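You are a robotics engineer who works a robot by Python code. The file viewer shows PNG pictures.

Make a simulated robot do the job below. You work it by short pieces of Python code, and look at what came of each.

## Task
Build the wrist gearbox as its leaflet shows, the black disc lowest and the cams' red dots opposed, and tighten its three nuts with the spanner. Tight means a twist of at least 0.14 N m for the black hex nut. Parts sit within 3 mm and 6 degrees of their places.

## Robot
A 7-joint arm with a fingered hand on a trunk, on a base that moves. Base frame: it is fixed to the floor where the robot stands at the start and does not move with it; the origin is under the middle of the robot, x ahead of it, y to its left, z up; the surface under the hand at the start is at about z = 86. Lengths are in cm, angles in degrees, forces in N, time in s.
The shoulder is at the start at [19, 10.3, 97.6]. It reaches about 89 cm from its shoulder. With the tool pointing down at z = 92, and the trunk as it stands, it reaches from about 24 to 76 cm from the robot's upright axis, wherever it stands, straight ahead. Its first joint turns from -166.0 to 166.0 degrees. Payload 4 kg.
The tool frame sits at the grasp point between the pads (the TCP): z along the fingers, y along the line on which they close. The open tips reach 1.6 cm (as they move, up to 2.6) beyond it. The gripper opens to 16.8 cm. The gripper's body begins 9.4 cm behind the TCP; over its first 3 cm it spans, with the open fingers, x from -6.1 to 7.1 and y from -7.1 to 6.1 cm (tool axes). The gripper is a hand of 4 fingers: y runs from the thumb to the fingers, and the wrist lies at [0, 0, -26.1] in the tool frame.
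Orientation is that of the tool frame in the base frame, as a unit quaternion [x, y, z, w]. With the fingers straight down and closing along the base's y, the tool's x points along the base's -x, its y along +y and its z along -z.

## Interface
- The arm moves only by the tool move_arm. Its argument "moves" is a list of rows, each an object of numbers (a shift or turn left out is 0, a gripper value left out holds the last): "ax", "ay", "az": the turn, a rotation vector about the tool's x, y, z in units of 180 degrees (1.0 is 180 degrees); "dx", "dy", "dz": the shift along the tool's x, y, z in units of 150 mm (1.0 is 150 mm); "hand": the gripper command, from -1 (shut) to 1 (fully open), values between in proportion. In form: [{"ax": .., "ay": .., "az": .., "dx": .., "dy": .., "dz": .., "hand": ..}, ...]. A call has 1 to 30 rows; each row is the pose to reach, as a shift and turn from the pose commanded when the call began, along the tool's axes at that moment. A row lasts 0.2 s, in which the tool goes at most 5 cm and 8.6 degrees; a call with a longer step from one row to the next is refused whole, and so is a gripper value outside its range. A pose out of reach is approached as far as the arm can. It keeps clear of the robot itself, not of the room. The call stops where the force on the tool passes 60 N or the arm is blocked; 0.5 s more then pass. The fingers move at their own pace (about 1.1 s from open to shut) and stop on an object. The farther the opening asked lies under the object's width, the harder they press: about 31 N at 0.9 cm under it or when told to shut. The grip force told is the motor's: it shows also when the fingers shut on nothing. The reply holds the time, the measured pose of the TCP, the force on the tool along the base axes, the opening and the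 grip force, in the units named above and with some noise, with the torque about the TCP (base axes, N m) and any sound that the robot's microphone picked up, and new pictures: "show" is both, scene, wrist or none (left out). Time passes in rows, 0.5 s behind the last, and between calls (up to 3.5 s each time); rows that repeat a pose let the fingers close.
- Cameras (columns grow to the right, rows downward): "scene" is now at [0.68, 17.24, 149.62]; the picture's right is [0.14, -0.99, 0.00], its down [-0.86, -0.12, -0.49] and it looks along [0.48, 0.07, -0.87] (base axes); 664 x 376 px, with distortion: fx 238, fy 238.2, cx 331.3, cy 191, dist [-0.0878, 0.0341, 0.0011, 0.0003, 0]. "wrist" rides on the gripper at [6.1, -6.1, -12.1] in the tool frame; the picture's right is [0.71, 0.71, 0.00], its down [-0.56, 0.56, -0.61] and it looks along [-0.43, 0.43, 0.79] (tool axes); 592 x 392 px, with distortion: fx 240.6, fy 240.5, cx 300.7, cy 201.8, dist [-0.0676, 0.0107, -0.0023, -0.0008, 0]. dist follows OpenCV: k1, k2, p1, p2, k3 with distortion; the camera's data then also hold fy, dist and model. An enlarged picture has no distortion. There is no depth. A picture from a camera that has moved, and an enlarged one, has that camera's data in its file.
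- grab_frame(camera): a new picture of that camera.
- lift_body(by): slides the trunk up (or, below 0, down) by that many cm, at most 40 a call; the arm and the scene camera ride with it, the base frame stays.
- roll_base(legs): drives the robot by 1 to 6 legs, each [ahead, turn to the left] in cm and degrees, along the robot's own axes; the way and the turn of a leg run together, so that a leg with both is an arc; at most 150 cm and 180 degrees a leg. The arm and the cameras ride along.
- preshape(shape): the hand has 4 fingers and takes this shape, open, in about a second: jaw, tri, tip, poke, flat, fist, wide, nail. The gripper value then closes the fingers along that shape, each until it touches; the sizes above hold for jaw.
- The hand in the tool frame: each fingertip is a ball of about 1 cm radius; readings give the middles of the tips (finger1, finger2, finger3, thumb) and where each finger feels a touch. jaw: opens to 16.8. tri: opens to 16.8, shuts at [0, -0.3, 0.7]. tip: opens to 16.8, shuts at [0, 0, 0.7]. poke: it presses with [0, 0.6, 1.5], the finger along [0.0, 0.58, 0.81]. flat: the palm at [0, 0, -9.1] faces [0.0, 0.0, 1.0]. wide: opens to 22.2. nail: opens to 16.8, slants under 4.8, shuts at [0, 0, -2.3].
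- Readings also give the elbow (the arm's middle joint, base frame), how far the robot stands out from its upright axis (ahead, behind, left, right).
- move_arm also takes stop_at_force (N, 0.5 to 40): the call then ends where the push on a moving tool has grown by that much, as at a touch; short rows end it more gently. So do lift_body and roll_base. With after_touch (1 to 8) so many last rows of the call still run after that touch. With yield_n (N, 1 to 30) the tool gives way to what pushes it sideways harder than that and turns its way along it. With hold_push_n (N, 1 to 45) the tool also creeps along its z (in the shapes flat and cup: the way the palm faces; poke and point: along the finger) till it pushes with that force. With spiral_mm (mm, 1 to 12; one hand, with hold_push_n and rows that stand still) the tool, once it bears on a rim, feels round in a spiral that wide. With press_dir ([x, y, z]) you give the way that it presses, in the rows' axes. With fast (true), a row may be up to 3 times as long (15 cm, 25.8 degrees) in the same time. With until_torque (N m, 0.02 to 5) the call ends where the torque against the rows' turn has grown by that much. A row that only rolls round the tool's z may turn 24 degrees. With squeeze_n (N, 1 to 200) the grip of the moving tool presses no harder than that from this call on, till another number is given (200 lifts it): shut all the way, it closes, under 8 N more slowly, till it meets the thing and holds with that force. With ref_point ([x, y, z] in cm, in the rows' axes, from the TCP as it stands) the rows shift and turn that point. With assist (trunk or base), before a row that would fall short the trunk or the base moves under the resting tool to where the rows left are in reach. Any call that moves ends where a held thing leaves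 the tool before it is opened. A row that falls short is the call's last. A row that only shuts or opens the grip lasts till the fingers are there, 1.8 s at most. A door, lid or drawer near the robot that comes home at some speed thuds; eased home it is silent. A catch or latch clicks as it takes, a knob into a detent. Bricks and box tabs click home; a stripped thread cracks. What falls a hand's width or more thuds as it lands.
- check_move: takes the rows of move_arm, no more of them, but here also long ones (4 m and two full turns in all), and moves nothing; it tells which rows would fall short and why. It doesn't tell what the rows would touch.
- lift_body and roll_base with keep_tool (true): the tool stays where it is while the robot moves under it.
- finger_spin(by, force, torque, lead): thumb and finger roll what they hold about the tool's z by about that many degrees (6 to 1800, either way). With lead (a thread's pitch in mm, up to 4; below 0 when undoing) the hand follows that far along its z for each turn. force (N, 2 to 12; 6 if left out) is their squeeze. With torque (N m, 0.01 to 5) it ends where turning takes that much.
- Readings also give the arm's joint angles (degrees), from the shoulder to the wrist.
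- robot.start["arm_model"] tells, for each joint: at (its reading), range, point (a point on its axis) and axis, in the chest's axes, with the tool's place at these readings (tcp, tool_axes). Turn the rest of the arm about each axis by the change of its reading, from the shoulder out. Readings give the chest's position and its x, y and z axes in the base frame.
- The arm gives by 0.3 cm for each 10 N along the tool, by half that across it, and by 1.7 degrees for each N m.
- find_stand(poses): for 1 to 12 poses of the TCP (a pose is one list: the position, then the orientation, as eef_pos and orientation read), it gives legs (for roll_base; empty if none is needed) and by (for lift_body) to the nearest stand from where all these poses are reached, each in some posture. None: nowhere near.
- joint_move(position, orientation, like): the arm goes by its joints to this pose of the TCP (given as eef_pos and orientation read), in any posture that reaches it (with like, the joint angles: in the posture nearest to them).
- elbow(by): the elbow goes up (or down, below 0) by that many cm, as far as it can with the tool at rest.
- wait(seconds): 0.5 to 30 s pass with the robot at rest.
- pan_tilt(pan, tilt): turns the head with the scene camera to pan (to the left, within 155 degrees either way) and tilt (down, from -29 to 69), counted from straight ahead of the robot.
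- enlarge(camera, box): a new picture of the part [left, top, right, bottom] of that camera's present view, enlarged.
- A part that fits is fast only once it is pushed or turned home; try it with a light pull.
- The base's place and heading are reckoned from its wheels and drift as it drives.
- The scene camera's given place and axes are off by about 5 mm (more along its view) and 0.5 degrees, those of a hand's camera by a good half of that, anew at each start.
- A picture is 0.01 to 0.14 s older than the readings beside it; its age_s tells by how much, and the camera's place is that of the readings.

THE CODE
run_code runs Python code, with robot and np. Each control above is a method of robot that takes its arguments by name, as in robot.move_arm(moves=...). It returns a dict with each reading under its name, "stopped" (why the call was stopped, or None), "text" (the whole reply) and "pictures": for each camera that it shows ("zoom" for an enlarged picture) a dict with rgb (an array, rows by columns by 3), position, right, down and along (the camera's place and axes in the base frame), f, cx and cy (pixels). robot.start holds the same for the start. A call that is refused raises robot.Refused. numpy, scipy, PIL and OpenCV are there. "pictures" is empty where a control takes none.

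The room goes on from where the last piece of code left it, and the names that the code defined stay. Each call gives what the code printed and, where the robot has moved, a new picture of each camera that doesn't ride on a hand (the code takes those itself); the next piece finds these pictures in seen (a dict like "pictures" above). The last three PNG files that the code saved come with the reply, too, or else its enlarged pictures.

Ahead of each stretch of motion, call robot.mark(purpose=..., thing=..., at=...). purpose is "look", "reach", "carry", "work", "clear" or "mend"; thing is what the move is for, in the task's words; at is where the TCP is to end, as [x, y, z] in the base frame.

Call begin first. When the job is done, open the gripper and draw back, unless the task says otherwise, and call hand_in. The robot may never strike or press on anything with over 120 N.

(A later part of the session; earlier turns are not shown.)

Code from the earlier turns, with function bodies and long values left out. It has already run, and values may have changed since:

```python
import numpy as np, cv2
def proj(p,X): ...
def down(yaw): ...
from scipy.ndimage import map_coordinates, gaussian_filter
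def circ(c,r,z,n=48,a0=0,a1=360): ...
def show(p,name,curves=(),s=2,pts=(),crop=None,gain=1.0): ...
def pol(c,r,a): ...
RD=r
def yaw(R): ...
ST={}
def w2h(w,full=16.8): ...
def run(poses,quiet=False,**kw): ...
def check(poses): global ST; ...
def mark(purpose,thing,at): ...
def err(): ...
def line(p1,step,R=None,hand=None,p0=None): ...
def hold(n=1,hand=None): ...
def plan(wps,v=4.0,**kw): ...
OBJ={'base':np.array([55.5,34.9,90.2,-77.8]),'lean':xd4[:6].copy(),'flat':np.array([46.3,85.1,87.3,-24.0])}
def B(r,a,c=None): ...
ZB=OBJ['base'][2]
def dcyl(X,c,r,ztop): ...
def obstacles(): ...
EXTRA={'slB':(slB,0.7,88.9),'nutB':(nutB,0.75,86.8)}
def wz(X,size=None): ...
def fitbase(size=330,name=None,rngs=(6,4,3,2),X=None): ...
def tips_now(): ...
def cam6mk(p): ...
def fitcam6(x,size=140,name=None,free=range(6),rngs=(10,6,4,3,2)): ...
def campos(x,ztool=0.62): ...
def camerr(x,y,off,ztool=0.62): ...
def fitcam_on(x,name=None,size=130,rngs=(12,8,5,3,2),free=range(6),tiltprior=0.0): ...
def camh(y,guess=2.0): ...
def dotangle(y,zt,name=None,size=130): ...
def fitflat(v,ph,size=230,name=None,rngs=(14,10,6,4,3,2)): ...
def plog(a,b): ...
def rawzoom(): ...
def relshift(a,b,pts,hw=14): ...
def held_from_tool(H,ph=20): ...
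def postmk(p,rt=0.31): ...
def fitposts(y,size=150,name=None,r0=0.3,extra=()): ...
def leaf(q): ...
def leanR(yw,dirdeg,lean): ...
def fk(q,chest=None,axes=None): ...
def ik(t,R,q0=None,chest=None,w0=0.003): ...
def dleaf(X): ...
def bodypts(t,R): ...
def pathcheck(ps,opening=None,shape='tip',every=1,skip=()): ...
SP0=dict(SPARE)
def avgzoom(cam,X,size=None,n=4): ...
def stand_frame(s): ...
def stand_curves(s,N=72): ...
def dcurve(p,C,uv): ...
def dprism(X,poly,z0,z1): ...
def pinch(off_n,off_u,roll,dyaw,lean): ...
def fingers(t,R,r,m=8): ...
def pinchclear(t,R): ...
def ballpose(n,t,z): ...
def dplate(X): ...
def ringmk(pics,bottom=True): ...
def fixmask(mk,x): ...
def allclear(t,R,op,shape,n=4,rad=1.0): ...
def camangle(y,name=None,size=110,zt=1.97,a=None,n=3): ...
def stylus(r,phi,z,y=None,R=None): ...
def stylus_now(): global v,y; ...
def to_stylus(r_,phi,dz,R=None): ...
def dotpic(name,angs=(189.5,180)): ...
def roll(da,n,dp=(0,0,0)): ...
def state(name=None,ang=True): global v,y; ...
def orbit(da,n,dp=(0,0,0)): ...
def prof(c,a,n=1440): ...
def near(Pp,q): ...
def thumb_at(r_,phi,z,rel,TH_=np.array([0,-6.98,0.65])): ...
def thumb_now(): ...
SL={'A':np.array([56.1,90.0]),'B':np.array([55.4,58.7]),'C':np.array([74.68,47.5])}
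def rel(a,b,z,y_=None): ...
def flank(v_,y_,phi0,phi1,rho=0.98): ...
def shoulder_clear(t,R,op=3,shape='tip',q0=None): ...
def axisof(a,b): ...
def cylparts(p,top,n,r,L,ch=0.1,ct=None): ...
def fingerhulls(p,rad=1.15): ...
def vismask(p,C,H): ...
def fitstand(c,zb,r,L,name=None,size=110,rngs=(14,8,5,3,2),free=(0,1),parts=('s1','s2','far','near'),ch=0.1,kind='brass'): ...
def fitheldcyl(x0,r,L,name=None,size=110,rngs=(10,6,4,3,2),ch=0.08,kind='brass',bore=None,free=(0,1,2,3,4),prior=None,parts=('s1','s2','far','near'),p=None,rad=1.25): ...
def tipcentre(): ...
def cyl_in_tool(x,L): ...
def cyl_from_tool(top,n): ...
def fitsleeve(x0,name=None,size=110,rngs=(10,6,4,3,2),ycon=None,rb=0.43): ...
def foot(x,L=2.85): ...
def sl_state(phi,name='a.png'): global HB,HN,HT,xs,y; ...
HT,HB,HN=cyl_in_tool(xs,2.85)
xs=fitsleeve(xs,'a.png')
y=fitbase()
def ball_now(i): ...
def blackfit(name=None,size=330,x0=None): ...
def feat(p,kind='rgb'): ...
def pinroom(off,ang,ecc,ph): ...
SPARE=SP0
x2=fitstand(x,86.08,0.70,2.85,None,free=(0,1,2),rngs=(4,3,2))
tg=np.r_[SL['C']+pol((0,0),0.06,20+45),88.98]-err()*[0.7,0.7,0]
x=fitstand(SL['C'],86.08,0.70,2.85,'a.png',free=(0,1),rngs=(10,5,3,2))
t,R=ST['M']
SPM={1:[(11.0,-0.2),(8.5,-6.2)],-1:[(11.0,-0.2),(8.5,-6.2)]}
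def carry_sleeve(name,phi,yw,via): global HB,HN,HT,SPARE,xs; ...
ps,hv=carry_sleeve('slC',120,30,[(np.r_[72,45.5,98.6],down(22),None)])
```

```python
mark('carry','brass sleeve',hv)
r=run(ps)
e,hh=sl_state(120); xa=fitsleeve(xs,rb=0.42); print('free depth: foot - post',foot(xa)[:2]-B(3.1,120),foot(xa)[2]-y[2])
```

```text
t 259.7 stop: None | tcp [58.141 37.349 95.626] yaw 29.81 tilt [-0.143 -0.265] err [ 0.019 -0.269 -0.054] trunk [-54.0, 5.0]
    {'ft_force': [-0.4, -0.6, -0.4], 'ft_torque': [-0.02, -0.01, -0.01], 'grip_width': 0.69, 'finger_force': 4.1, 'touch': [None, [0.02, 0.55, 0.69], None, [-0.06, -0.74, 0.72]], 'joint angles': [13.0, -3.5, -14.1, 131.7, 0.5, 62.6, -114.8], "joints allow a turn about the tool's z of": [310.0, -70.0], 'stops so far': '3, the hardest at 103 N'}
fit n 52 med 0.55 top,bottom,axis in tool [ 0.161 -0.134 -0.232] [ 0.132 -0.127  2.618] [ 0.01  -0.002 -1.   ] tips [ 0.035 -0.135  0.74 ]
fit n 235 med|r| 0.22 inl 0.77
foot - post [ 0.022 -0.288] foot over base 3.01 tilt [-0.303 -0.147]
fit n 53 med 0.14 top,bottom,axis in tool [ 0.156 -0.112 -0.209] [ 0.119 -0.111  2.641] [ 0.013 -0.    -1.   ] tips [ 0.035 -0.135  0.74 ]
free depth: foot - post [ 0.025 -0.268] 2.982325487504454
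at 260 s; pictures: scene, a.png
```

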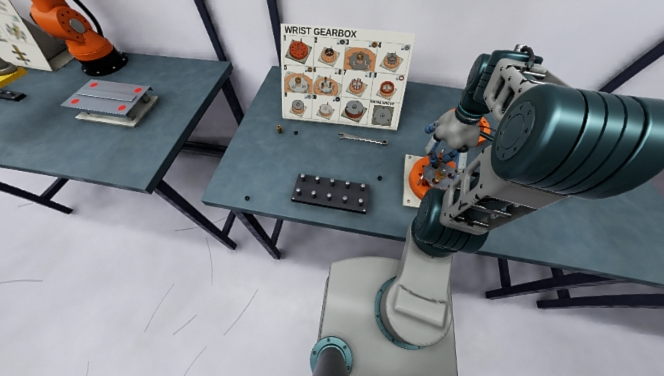

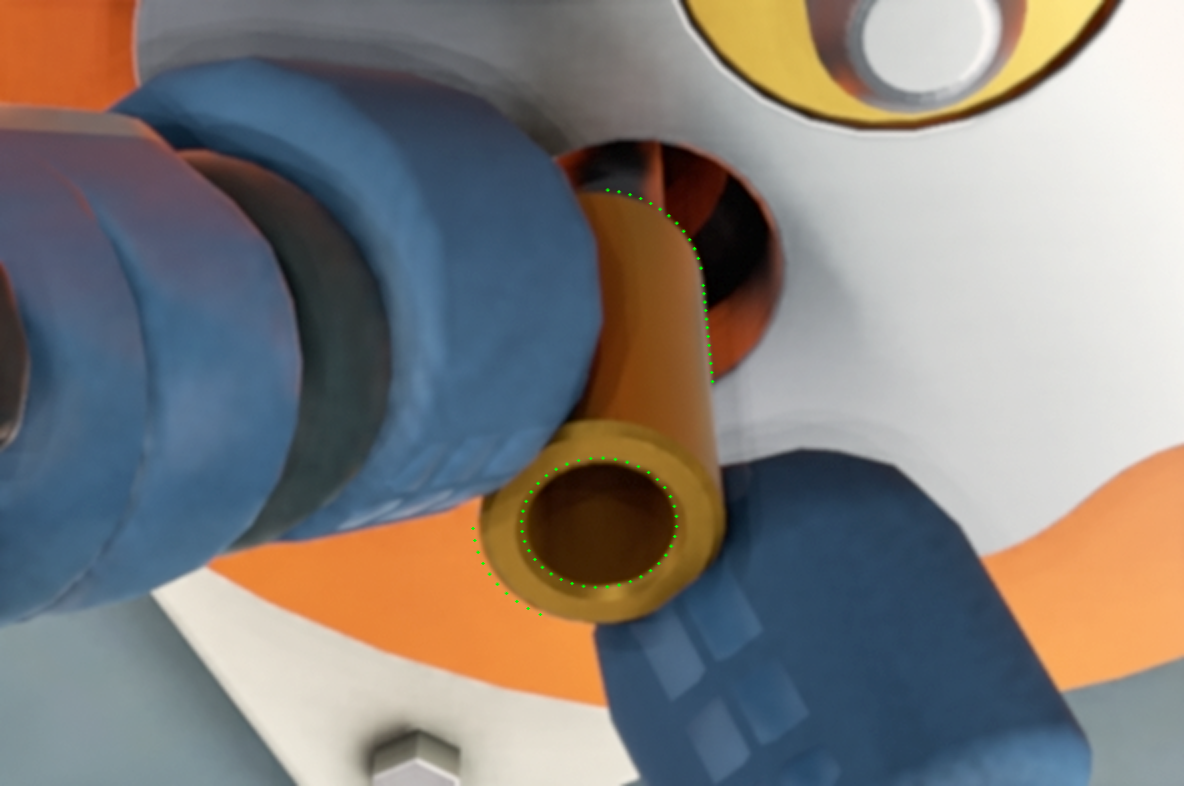

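```python
import functools
_fs=fitsleeve
def fitsleeve(x0,name=None,**k): k.setdefault('rb',0.42); return _fs(x0,name,**k)
def put_sleeve(phi):
    global e,hh,r
    tg=ST['CP']+np.r_[-e,-(hh-2.82)]
    mark('carry','brass sleeve',tg-[0,0,1.7])
    r=run(line(tg,0.3),quiet=True); e,hh=sl_state(phi,'c.png')
    if np.hypot(*e)>0.14: return False
    p0=ST['CP'].copy(); p1=p0+np.r_[-e*0.8,-0.2]; p2=p1.copy(); p2[2]=p0[2]-(hh-1.15)
    r=run([(p1,ST['CR'],None)]+line(p2,0.35,p0=p1),stop_at_force=6)
    e,hh=sl_state(phi); return True
print(put_sleeve(120))
```

```text
fit n 53 med 0.19 top,bottom,axis in tool [ 0.159 -0.126 -0.254] [ 0.219 -0.162  2.595] [-0.021  0.013 -1.   ] tips [ 0.035 -0.135  0.74 ]
fit n 234 med|r| 0.19 inl 0.78
foot - post [-0.04  -0.089] foot over base 2.85 tilt [0.863 1.461]
t 262.0 stop: None | tcp [58.162 37.708 93.821] yaw 29.75 tilt [-0.129 -0.306] err [ 0.029 -0.269  0.026] trunk [-54.0, 5.0]
    {'ft_force': [-1.1, -3.6, 2.3], 'ft_torque': [-0.05, 0.03, -0.01], 'grip_width': 0.78, 'finger_force': 3.6, 'touch': [None, [-0.06, 0.52, 0.66], None, [-0.06, -0.74, 0.72]], 'joint angles': [12.5, -3.8, -12.2, 133.9, 0.6, 58.5, -114.1], "joints allow a turn about the tool's z of": [310.0, -70.0], 'stops so far': '3, the hardest at 103 N'}
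fit n 58 med 0.32 top,bottom,axis in tool [ 0.194 -0.156 -0.23 ] [ 0.251 -0.151  2.62 ] [-0.02  -0.002 -1.   ] tips [ 0.04  -0.155  0.72 ]
fit n 211 med|r| 0.22 inl 0.79
foot - post [-0.066 -0.072] foot over base 1.16 tilt [1.185 0.783]
True
at 262 s; pictures: scene, c.png, a.png
```

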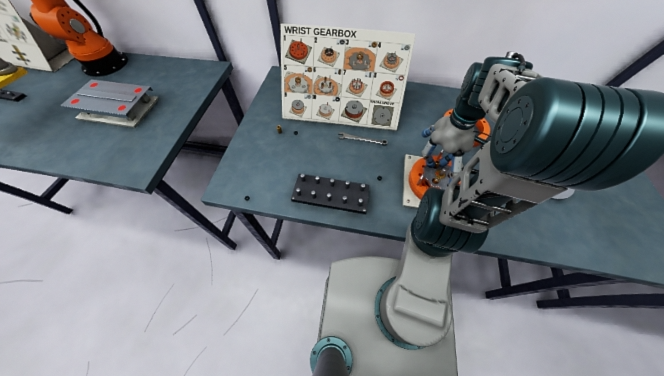

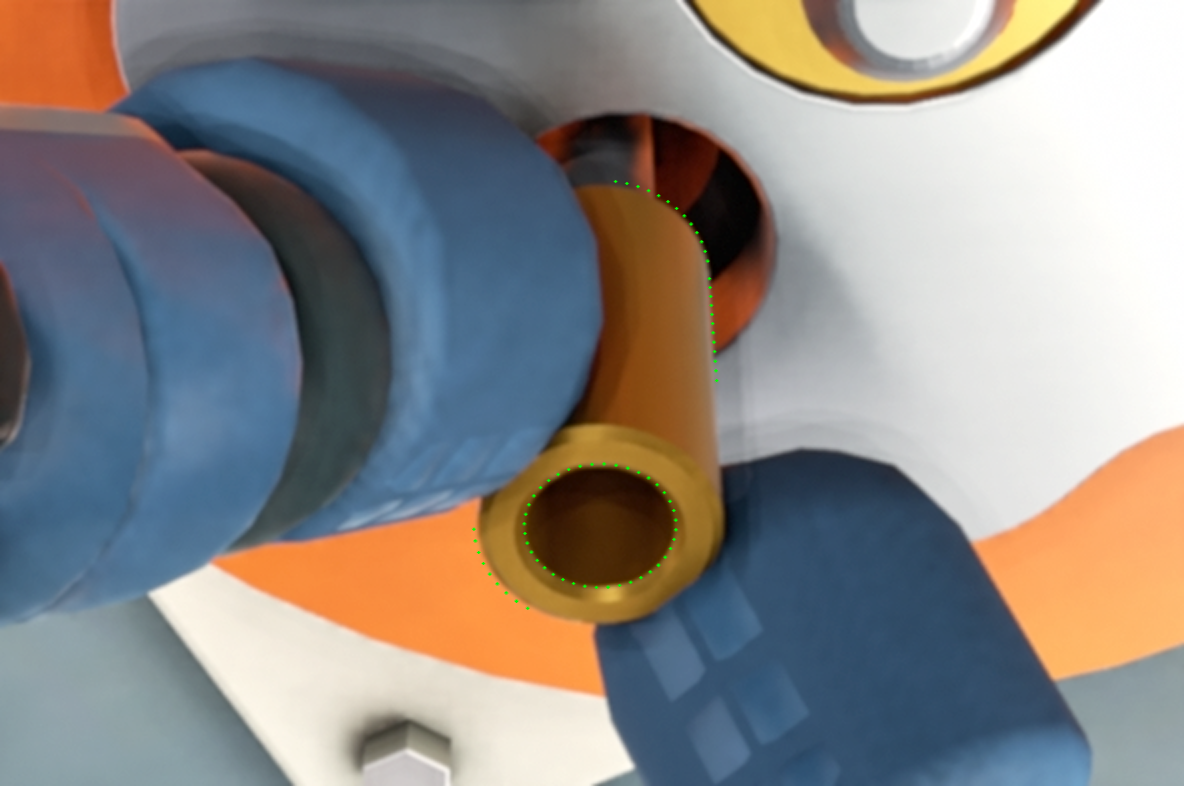

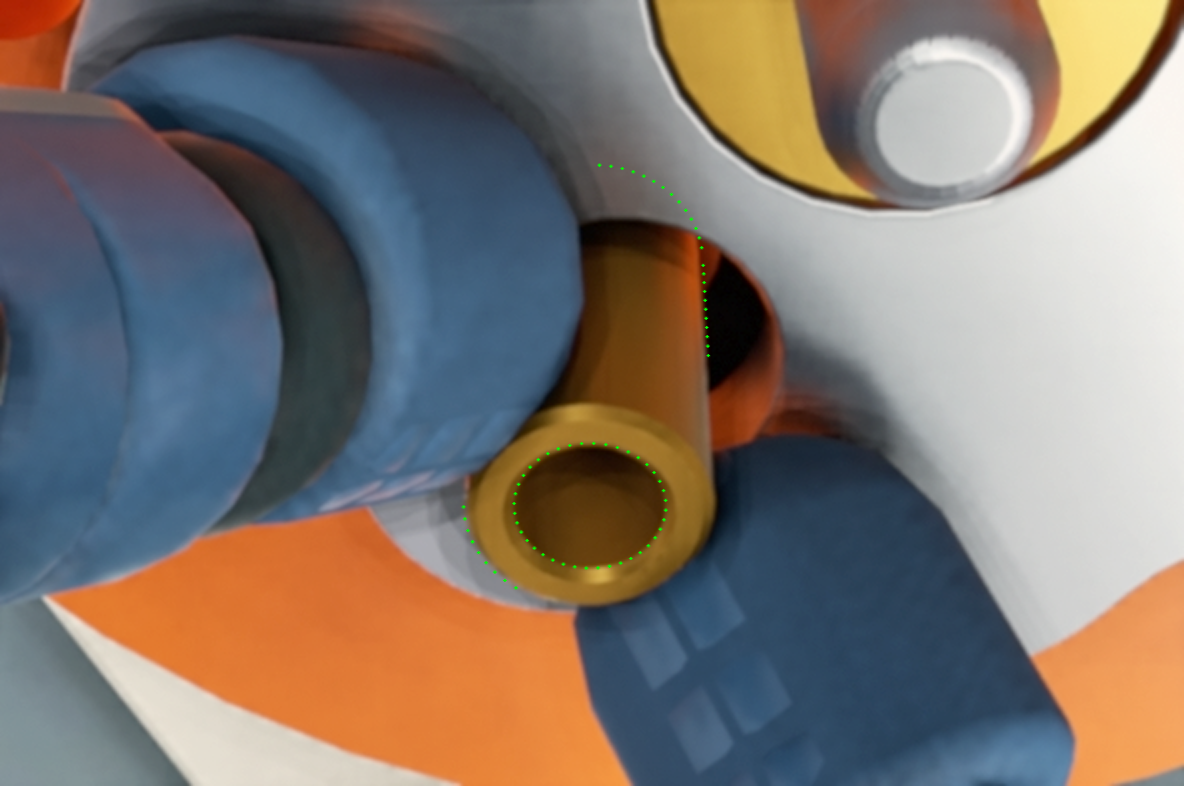

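```python
def sleeve_top(phi,name='a.png',z0=2.8):
    "height of a sleeve that stands on its post"
    p=wz(np.r_[B(3.1,phi),y[2]+z0],size=110); best=[]
    for z in np.arange(2.6,5.0,0.05):
        C=circ(B(3.1,phi),0.57,y[2]+z,36); uv=proj(p,C); im=p['rgb'].astype(float)
        c=np.stack([map_coordinates(im[...,k],[uv[:,1],uv[:,0]],order=1,mode='nearest') for k in range(3)],1)
        best.append((np.median(c[:,1]-c[:,2]),z))
    s=np.array(best); w=np.clip(s[:,0]-0.8*s[:,0].max(),0,None); z=(w*s[:,1]).sum()/w.sum()
    show(p,name,[circ(B(3.1,phi),0.62,y[2]+2.8,36)],gain=1.2); print('sleeve top over base %.2f'%z); return z
p0=ST['CP'].copy(); R=ST['CR']
mark('clear','brass sleeve',p0+[0,0,2.4])
r=run([(p0+[0,-0.05,0.1],R,w2h(3.0)),(p0+[0,-0.08,0.3],R,w2h(3.0)),(p0+[0,-0.08,1.2],R,None),(p0+[0,-0.08,2.4],R,None)],squeeze_n=200)
y=fitbase(); OBJ['base']=y.copy(); sleeve_top(120)
```

```text
t 263.2 stop: None | tcp [58.244 37.715 96.09 ] yaw 29.88 tilt [-0.17  -0.302] err [ 0.111 -0.183 -0.105] trunk [-54.0, 5.0]
    {'ft_force': [-0.1, 0.3, 0.2], 'ft_torque': [0.03, -0.03, -0.02], 'grip_width': 2.93, 'finger_force': 0.1, 'joint angles': [12.7, -3.9, -14.4, 130.8, 0.5, 63.7, -114.2], "joints allow a turn about the tool's z of": [310.0, -70.0], 'stops so far': '3, the hardest at 103 N'}
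fit n 233 med|r| 0.22 inl 0.81
sleeve top over base 2.76
at 263 s; pictures: scene, a.png
```

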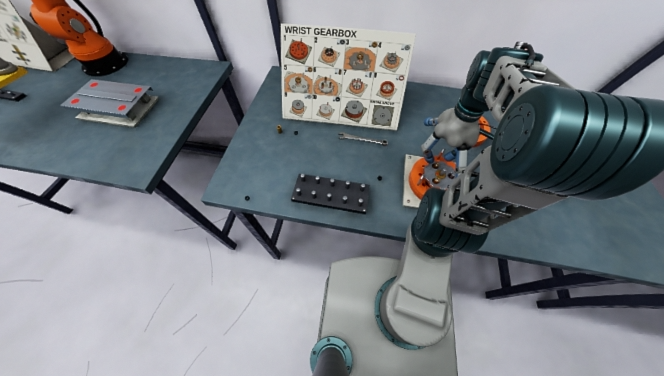

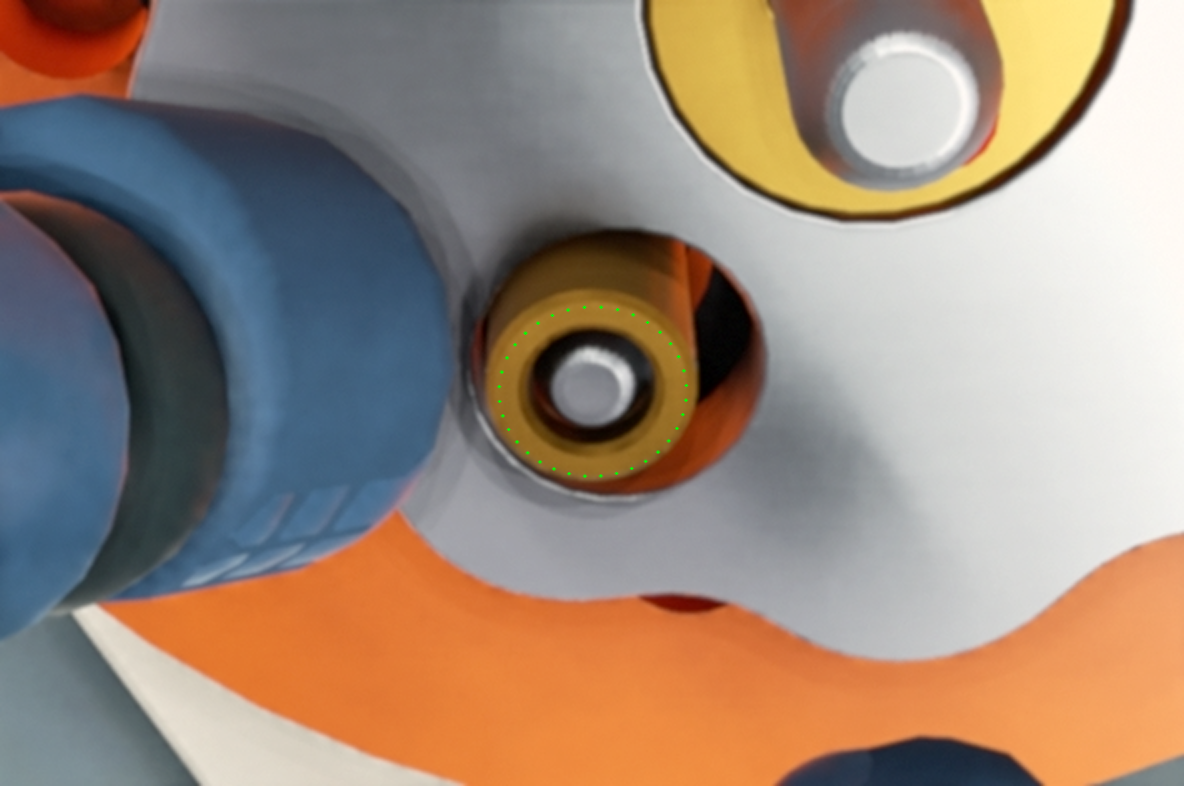

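```python
EXTRA['sl120']=(B(3.1,120),0.7,y[2]+2.85); SPARE=SP0
R=down(-72); p0=ST['CP'].copy(); hv=np.r_[SL['A'],91.6]
ps=plan([(p0+[0,0.5,2.3],None,None,2.5),(np.r_[58,58,98.5],down(-30),None),(hv+[-0.3,-3,4.0],R,None),(hv,R,w2h(2.8),2.5)],blend=1.5,v=4.5,w=8)
pathcheck(ps); check(ps); print([shoulder_clear(p_,R_,3)[0] for p_,R_,_ in ps[:8]]); check([(np.r_[SL['A'],88.9],R,None)]); print(allclear(np.r_[SL['A'],88.9],R,3,'tip'))
```

```text
[('slA', (1.77, 18)), ('shaft', (2.45, 0)), ('stud0', (2.75, 0)), ('sl120', (2.79, 0)), ('post1', (3.03, 0)), ('table', (3.82, 18))]
19 rows: every row is in reach
[13.5, 13.1, 12.3, 12.4, 13.4, 15.4, 18.1, 20.8]
1 rows: every row is in reach
[('slA', 1.07), ('leaf', 3.12), ('nutA', 5.06), ('nutC', 20.83)]
at 263 s; pictures: scene
```

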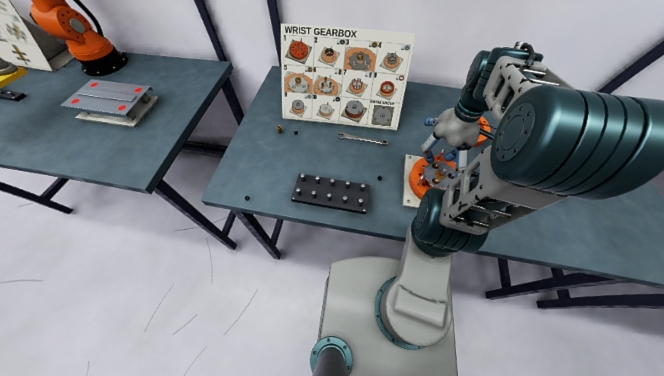

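```python
mark('reach','brass sleeve',hv)
r=run(ps)
x=fitstand(SL['A'],86.08,0.70,2.85,'a.png',free=(0,1),rngs=(20,12,6,3,2)); x2=fitstand(x,86.08,0.70,2.85,None,free=(0,1,2,4),rngs=(4,3,2)); print(x,x2)
```

```text
t 267.5 stop: None | tcp [56.224 90.216 91.41 ] yaw -71.93 tilt [ 0.156 -0.273] err [ 0.018 -0.088 -0.19 ] trunk [-54.0, 5.0]
    {'ft_force': [0.0, 0.2, -1.1], 'ft_torque': [-0.01, -0.01, 0.0], 'grip_width': 2.77, 'finger_force': 0.1, 'joint angles': [-42.1, 2.2, 49.7, 51.7, 1.3, 78.6, 35.6], "joints allow a turn about the tool's z of": [180.0, -250.0], 'stops so far': '3, the hardest at 103 N'}
fit n 104 med|r| 0.40 inl 0.82
fit n 104 med|r| 0.18 inl 0.90
[56.31  90.384 86.08   0.7    2.85 ] [56.372 90.354 85.9    0.7    2.923]
at 267 s; pictures: scene, a.png
```

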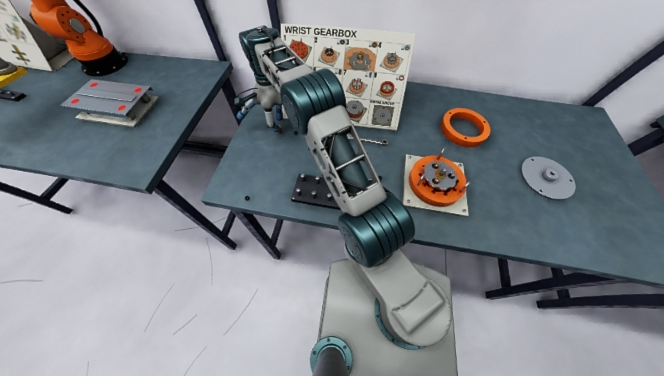

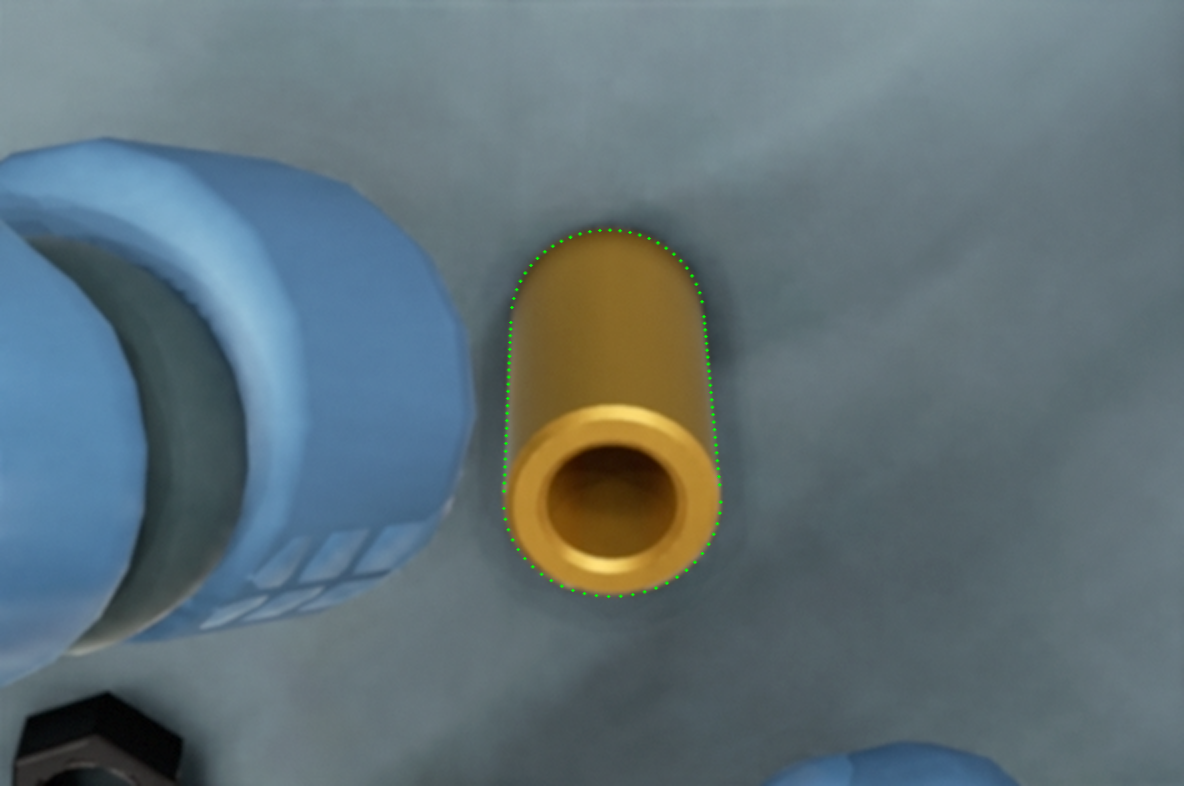

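```python
PG=avgzoom('scene',[55.85,35.37,91],110,n=3); show(PG,'b.png',[],gain=1.15)
PCV=avgzoom('scene',[74.3,0.9,87],110,n=3); PRG=avgzoom('scene',[84,29.6,88],110,n=3)
PNA=avgzoom('wrist',[57.7,84.4,86.5],100,n=2); show(PNA,'c.png',[],gain=1.6)
SL['A']=(x[:2]+2*x2[:2])/3
tg=np.r_[SL['A']+pol((0,0),0.04,-72+45),88.90]-err()*[0.7,0.7,0.4]
mark('reach','brass sleeve',tg)
r=run(plan([(tg,None,None,1.5)]))
x=fitstand(SL['A'],86.0,0.70,2.85,'a.png',free=(0,1,2),rngs=(10,5,3,2)); t,R=ST['M']; print(x,R.inv().apply(np.r_[x[:2],x[2]+2.85]-t),RD['fingertips'])
```

```text
t 268.4 stop: None | tcp [56.394 90.454 89.01 ] yaw -72.07 tilt [ 0.201 -0.192] err [0.019 0.047 0.034] trunk [-54.0, 5.0]
    {'ft_force': [1.2, 0.0, 1.1], 'ft_torque': [0.02, 0.0, 0.03], 'grip_width': 2.8, 'finger_force': 0.1, 'joint angles': [-42.0, 2.3, 51.3, 53.8, 0.9, 74.9, 35.8], "joints allow a turn about the tool's z of": [140.0, -210.0], 'stops so far': '3, the hardest at 103 N'}
fit n 92 med|r| 0.28 inl 0.83
[56.264 90.493 86.193  0.7    2.85 ] [ 0.077 -0.112 -0.033] [[12.37, 0.04, -1.27], [-0.07, 2.24, 0.71], [-12.38, 0.05, -1.33], [-0.03, -2.35, 0.72]]
at 268 s; pictures: scene, b.png, c.png, a.png
```

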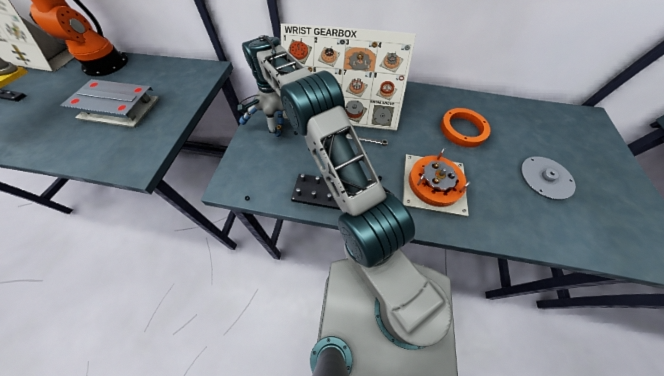

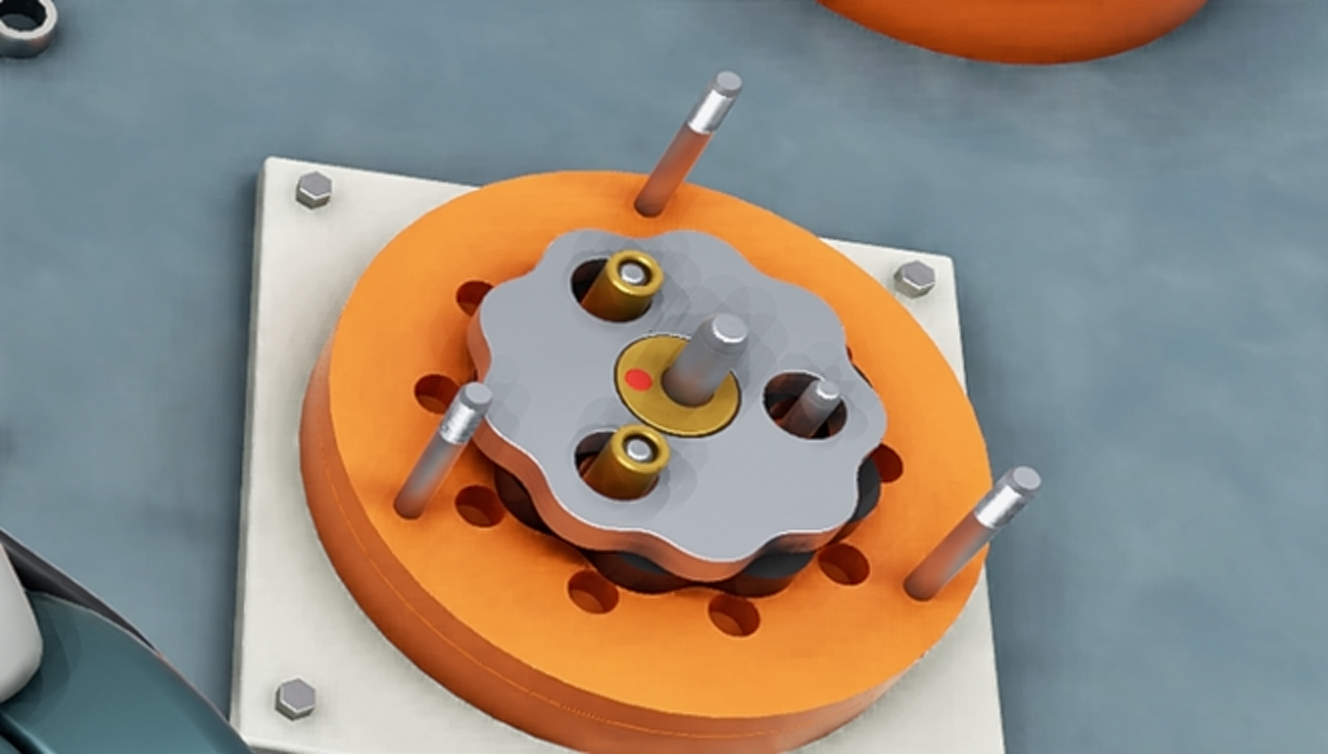

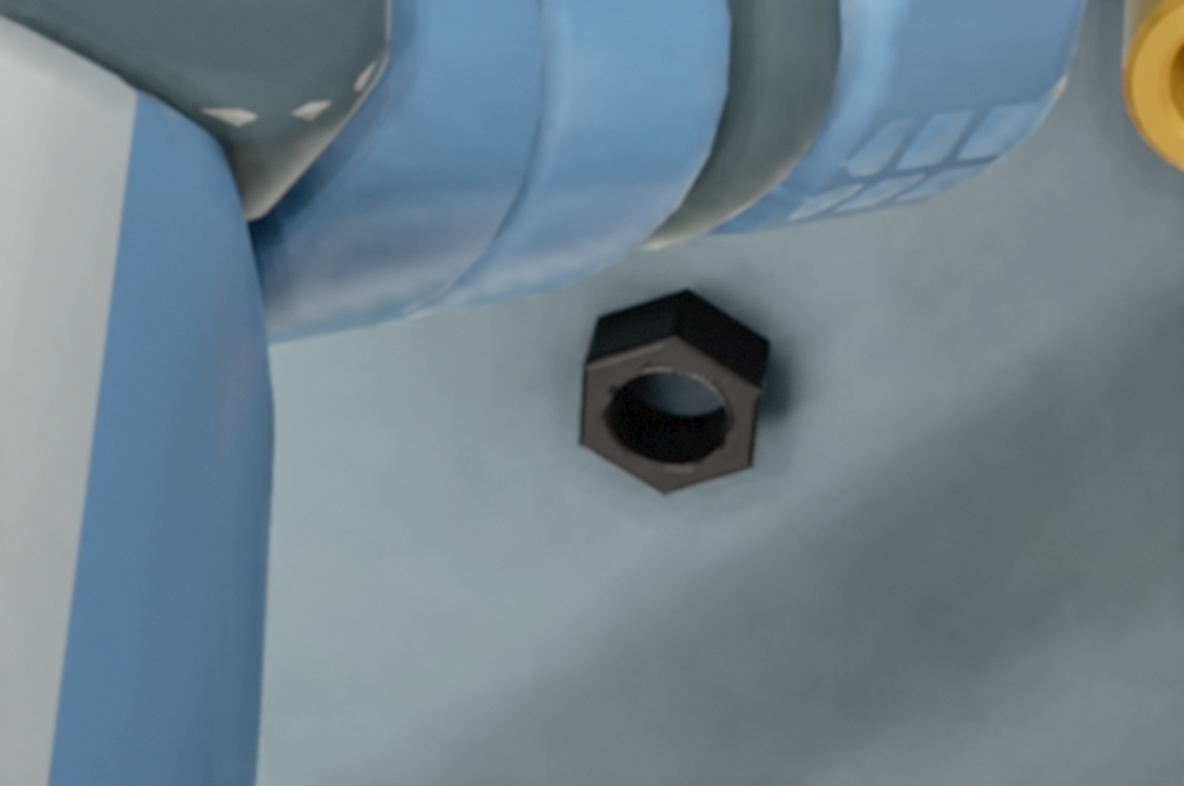

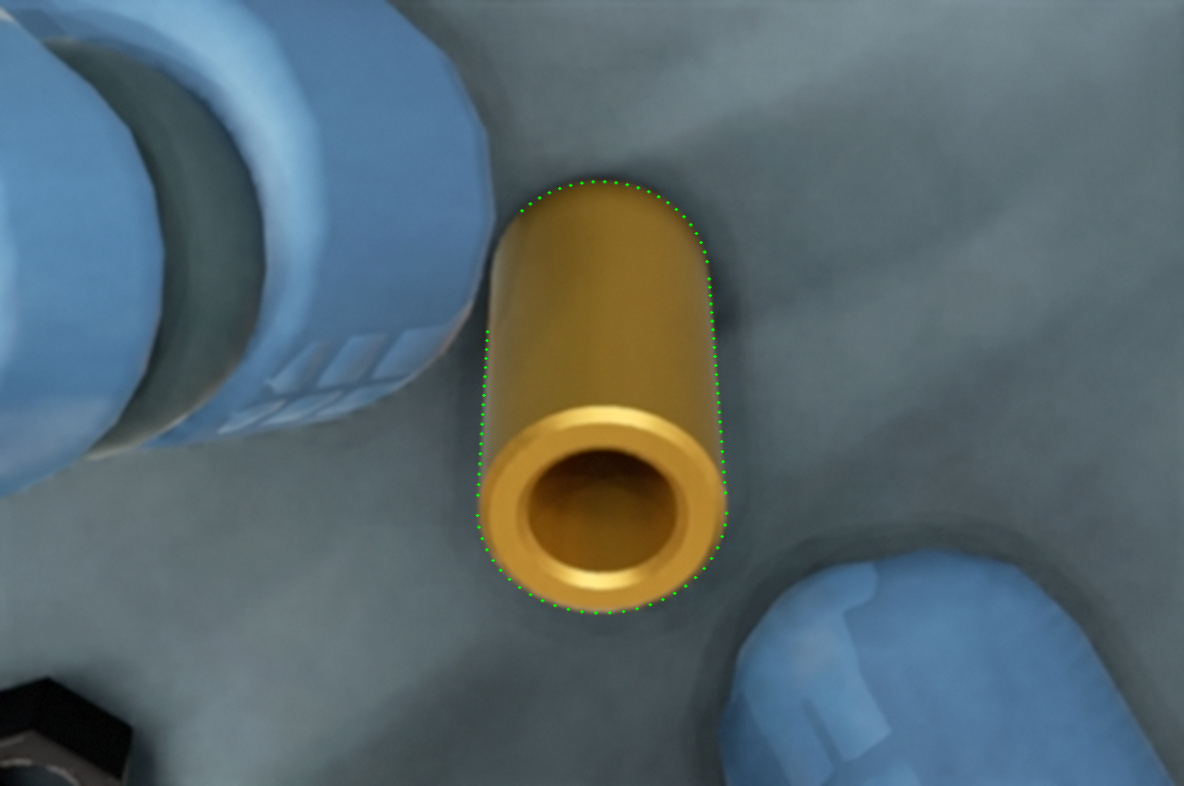

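```python
mark('reach','brass sleeve',ST['CP'])
ps,hv=carry_sleeve('slA',0,-75,[(np.r_[55.5,84,96.5],None,None),(np.r_[56,50,99],None,None,4.5)])
mark('carry','brass sleeve',hv)
r=run(ps)
VB=0.09
def sl_state(phi,name='a.png'):
    global xs,y,HT,HB,HN
    xs=fitsleeve(cyl_from_tool(HT,HN),name,ycon=tipcentre()[1]); HT,HB,HN=cyl_in_tool(xs,2.85); y=fitbase(); OBJ['base']=y.copy()
    f=foot(xs); e=f[:2]-B(3.1,phi)+pol((0,0),VB,yaw(ST['M'][1])+45); print('foot - post',e,'foot over base %.2f'%(f[2]-y[2]),'tilt',xs[3:]); return e,f[2]-y[2]
e,hh=sl_state(0)
```

```text
t 269.7 stop: None | tcp [56.379 90.441 89.031] yaw -72.07 tilt [ 0.225 -0.162] err [0.004 0.033 0.055] trunk [-54.0, 5.0]
    {'ft_force': [-0.3, -0.1, 0.5], 'mean force': [0.04, -0.15, 0.06], 'ft_torque': [0.03, 0.04, 0.03], 'grip_width': 0.8, 'finger_force': 3.9, 'touch': [None, [0.07, 0.74, 0.67], None, [-0.11, -0.69, 0.76]], 'joint angles': [-42.0, 2.3, 51.3, 53.9, 0.9, 74.8, 35.8], "joints allow a turn about the tool's z of": [140.0, -210.0], 'stops so far': '3, the hardest at 103 N'}
fit n 48 med 0.44 top,bottom,axis in tool [ 0.053 -0.001  0.156] [-0.016  0.08   3.004] [ 0.024 -0.028 -0.999] tips [0.035 0.02  0.72 ]
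[('stud2', (1.8, 20)), ('shaft', (1.89, 20)), ('stud1', (1.97, 20)), ('post0', (2.06, 20)), ('table', (2.24, 0)), ('sl120', (3.57, 20))]
[56.314 32.355 96.014] [17.2, 16.8, 16.6, 16.6, 16.3, 16.1]
(0.9327893206890259, 'shaft')
t 274.2 stop: None | tcp [56.363 32.302 95.973] yaw -74.98 tilt [-0.042  0.156] err [ 0.05  -0.053 -0.042] trunk [-54.0, 5.0]
    {'ft_force': [0.1, 0.3, -0.1], 'ft_torque': [0.0, 0.02, -0.02], 'grip_width': 0.64, 'finger_force': 4.0, 'touch': [None, [0.09, 0.69, 0.69], None, [-0.1, -0.61, 0.74]], 'joint angles': [3.8, 25.2, -16.5, 133.2, -0.3, 63.4, -29.0], "joints allow a turn about the tool's z of": [210.0, -160.0], 'stops so far': '3, the hardest at 103 N'}
fit n 42 med 0.43 top,bottom,axis in tool [ 0.095 -0.007  0.113] [0.03  0.1   2.961] [ 0.023 -0.037 -0.999] tips [0.035 0.02  0.72 ]
fit n 251 med|r| 0.17 inl 0.78
foot - post [-0.01  -0.032] foot over base 2.95 tilt [-2.36   0.554]
at 274 s; pictures: scene, c.png, a.png
```

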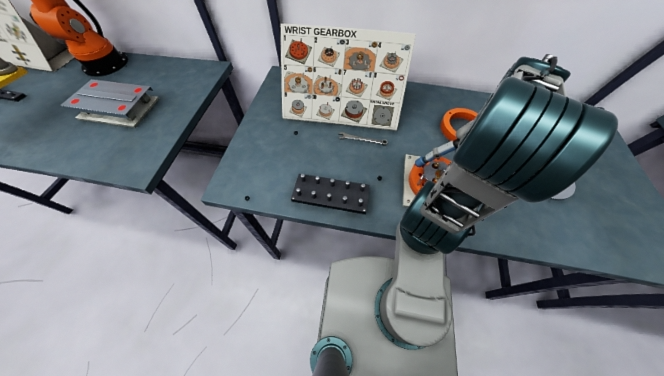

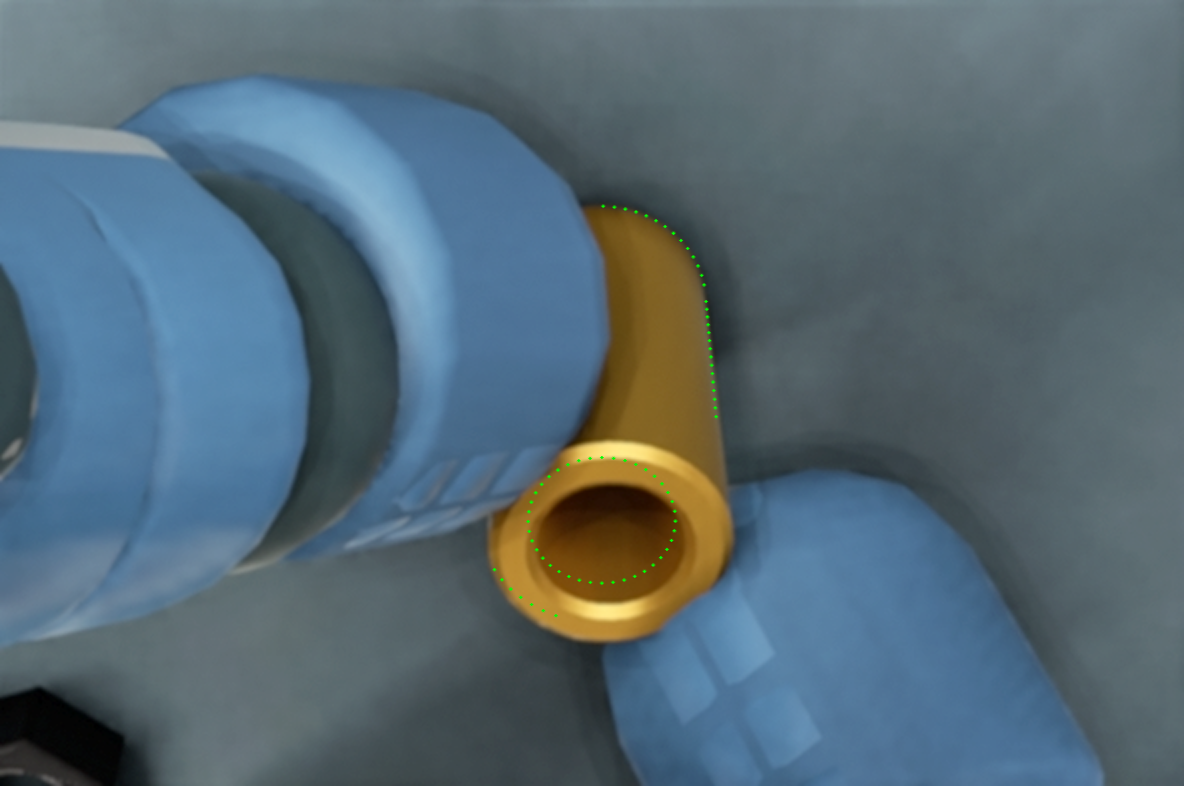

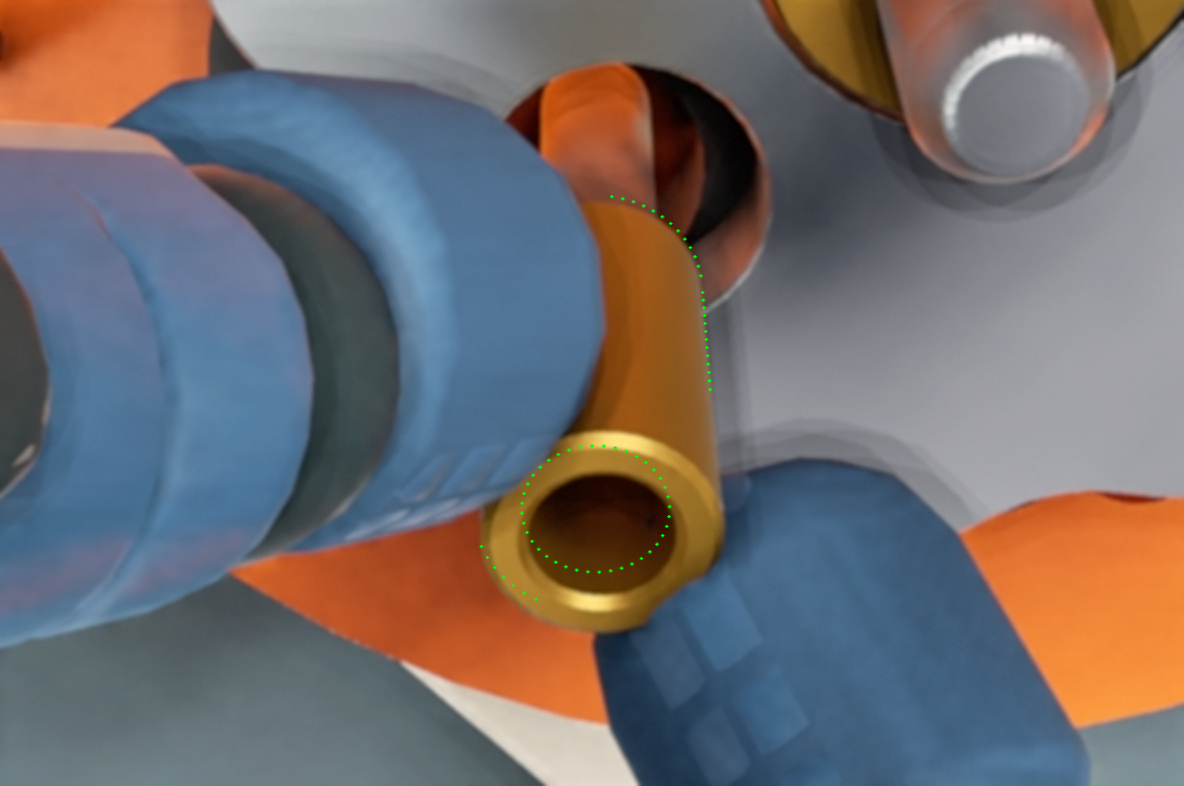

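```python
xs=fitsleeve(cyl_from_tool(np.array([-0.02,0.02,-0.1]),np.array([0,0,-1.])),'a.png',ycon=tipcentre()[1],rngs=(6,4,3,2)); HT,HB,HN=cyl_in_tool(xs,2.85)
e,hh=sl_state(0)
```

```text
fit n 58 med 0.33 top,bottom,axis in tool [ 0.115  0.025 -0.12 ] [ 0.104 -0.002  2.73 ] [ 0.004  0.009 -1.   ] tips [0.035 0.02  0.72 ]
fit n 60 med 0.38 top,bottom,axis in tool [ 0.114  0.025 -0.123] [ 0.107 -0.008  2.726] [ 0.002  0.012 -1.   ] tips [0.035 0.02  0.72 ]
fit n 233 med|r| 0.21 inl 0.82
foot - post [-0.14   0.012] foot over base 3.19 tilt [0.649 0.147]
at 274 s; pictures: a.png
```

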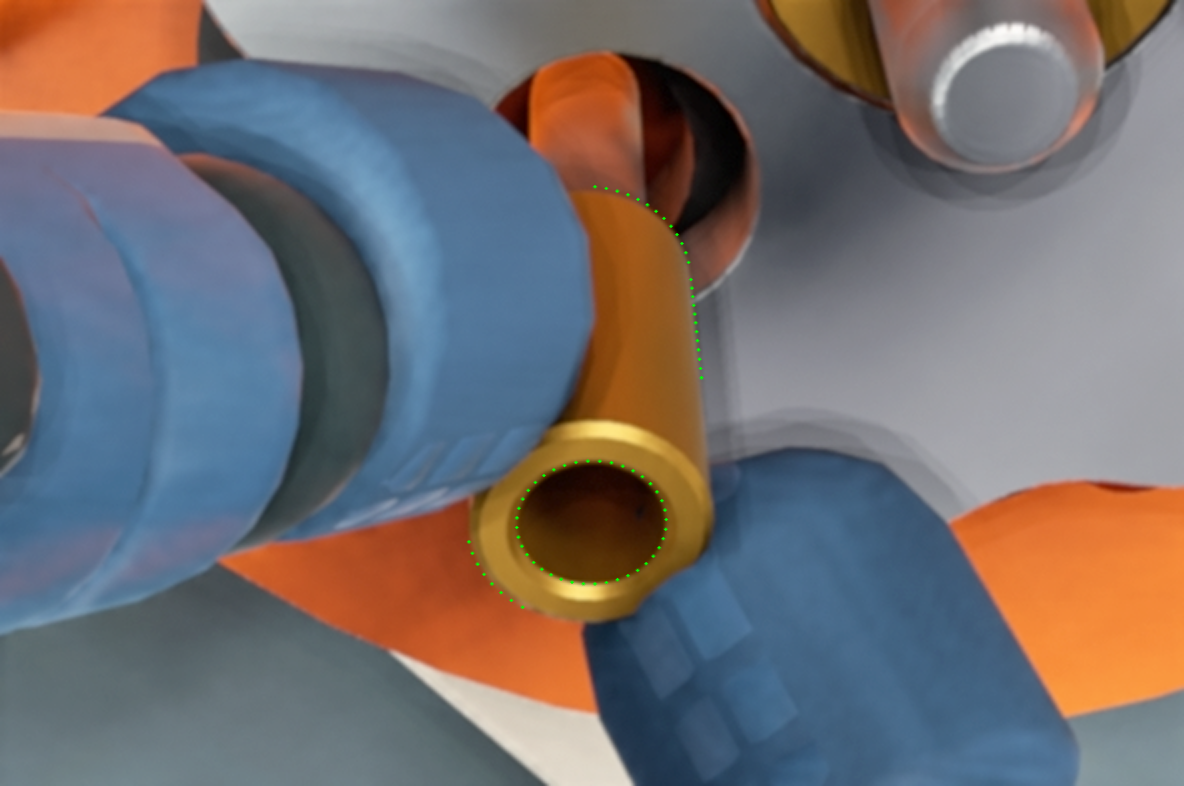

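```python
print(put_sleeve(0))
```

```text
fit n 58 med 0.24 top,bottom,axis in tool [ 0.116  0.023 -0.128] [0.095 0.002 2.721] [ 0.007  0.007 -1.   ] tips [0.035 0.02  0.72 ]
fit n 236 med|r| 0.22 inl 0.77
foot - post [-0.046 -0.086] foot over base 2.84 tilt [0.243 0.415]
t 276.4 stop: None | tcp [56.476 32.29  93.952] yaw -75.01 tilt [0.028 0.023] err [-0.015 -0.122 -0.01 ] trunk [-54.0, 5.0]
    {'ft_force': [-1.2, 0.6, 0.1], 'ft_torque': [0.03, 0.0, 0.01], 'grip_width': 0.64, 'finger_force': 4.2, 'touch': [None, [0.13, 0.7, 0.69], None, [-0.03, -0.61, 0.64]], 'joint angles': [3.9, 25.1, -14.4, 135.7, -0.2, 58.8, -29.0], "joints allow a turn about the tool's z of": [210.0, -160.0], 'stops so far': '3, the hardest at 103 N'}
fit n 61 med 0.38 top,bottom,axis in tool [ 0.105  0.027 -0.121] [ 0.138 -0.006  2.728] [-0.012  0.011 -1.   ] tips [0.035 0.02  0.72 ]
fit n 217 med|r| 0.20 inl 0.71
foot - post [-0.027  0.031] foot over base 1.17 tilt [ 0.784 -0.508]
True
at 276 s; pictures: scene, c.png, a.png
```

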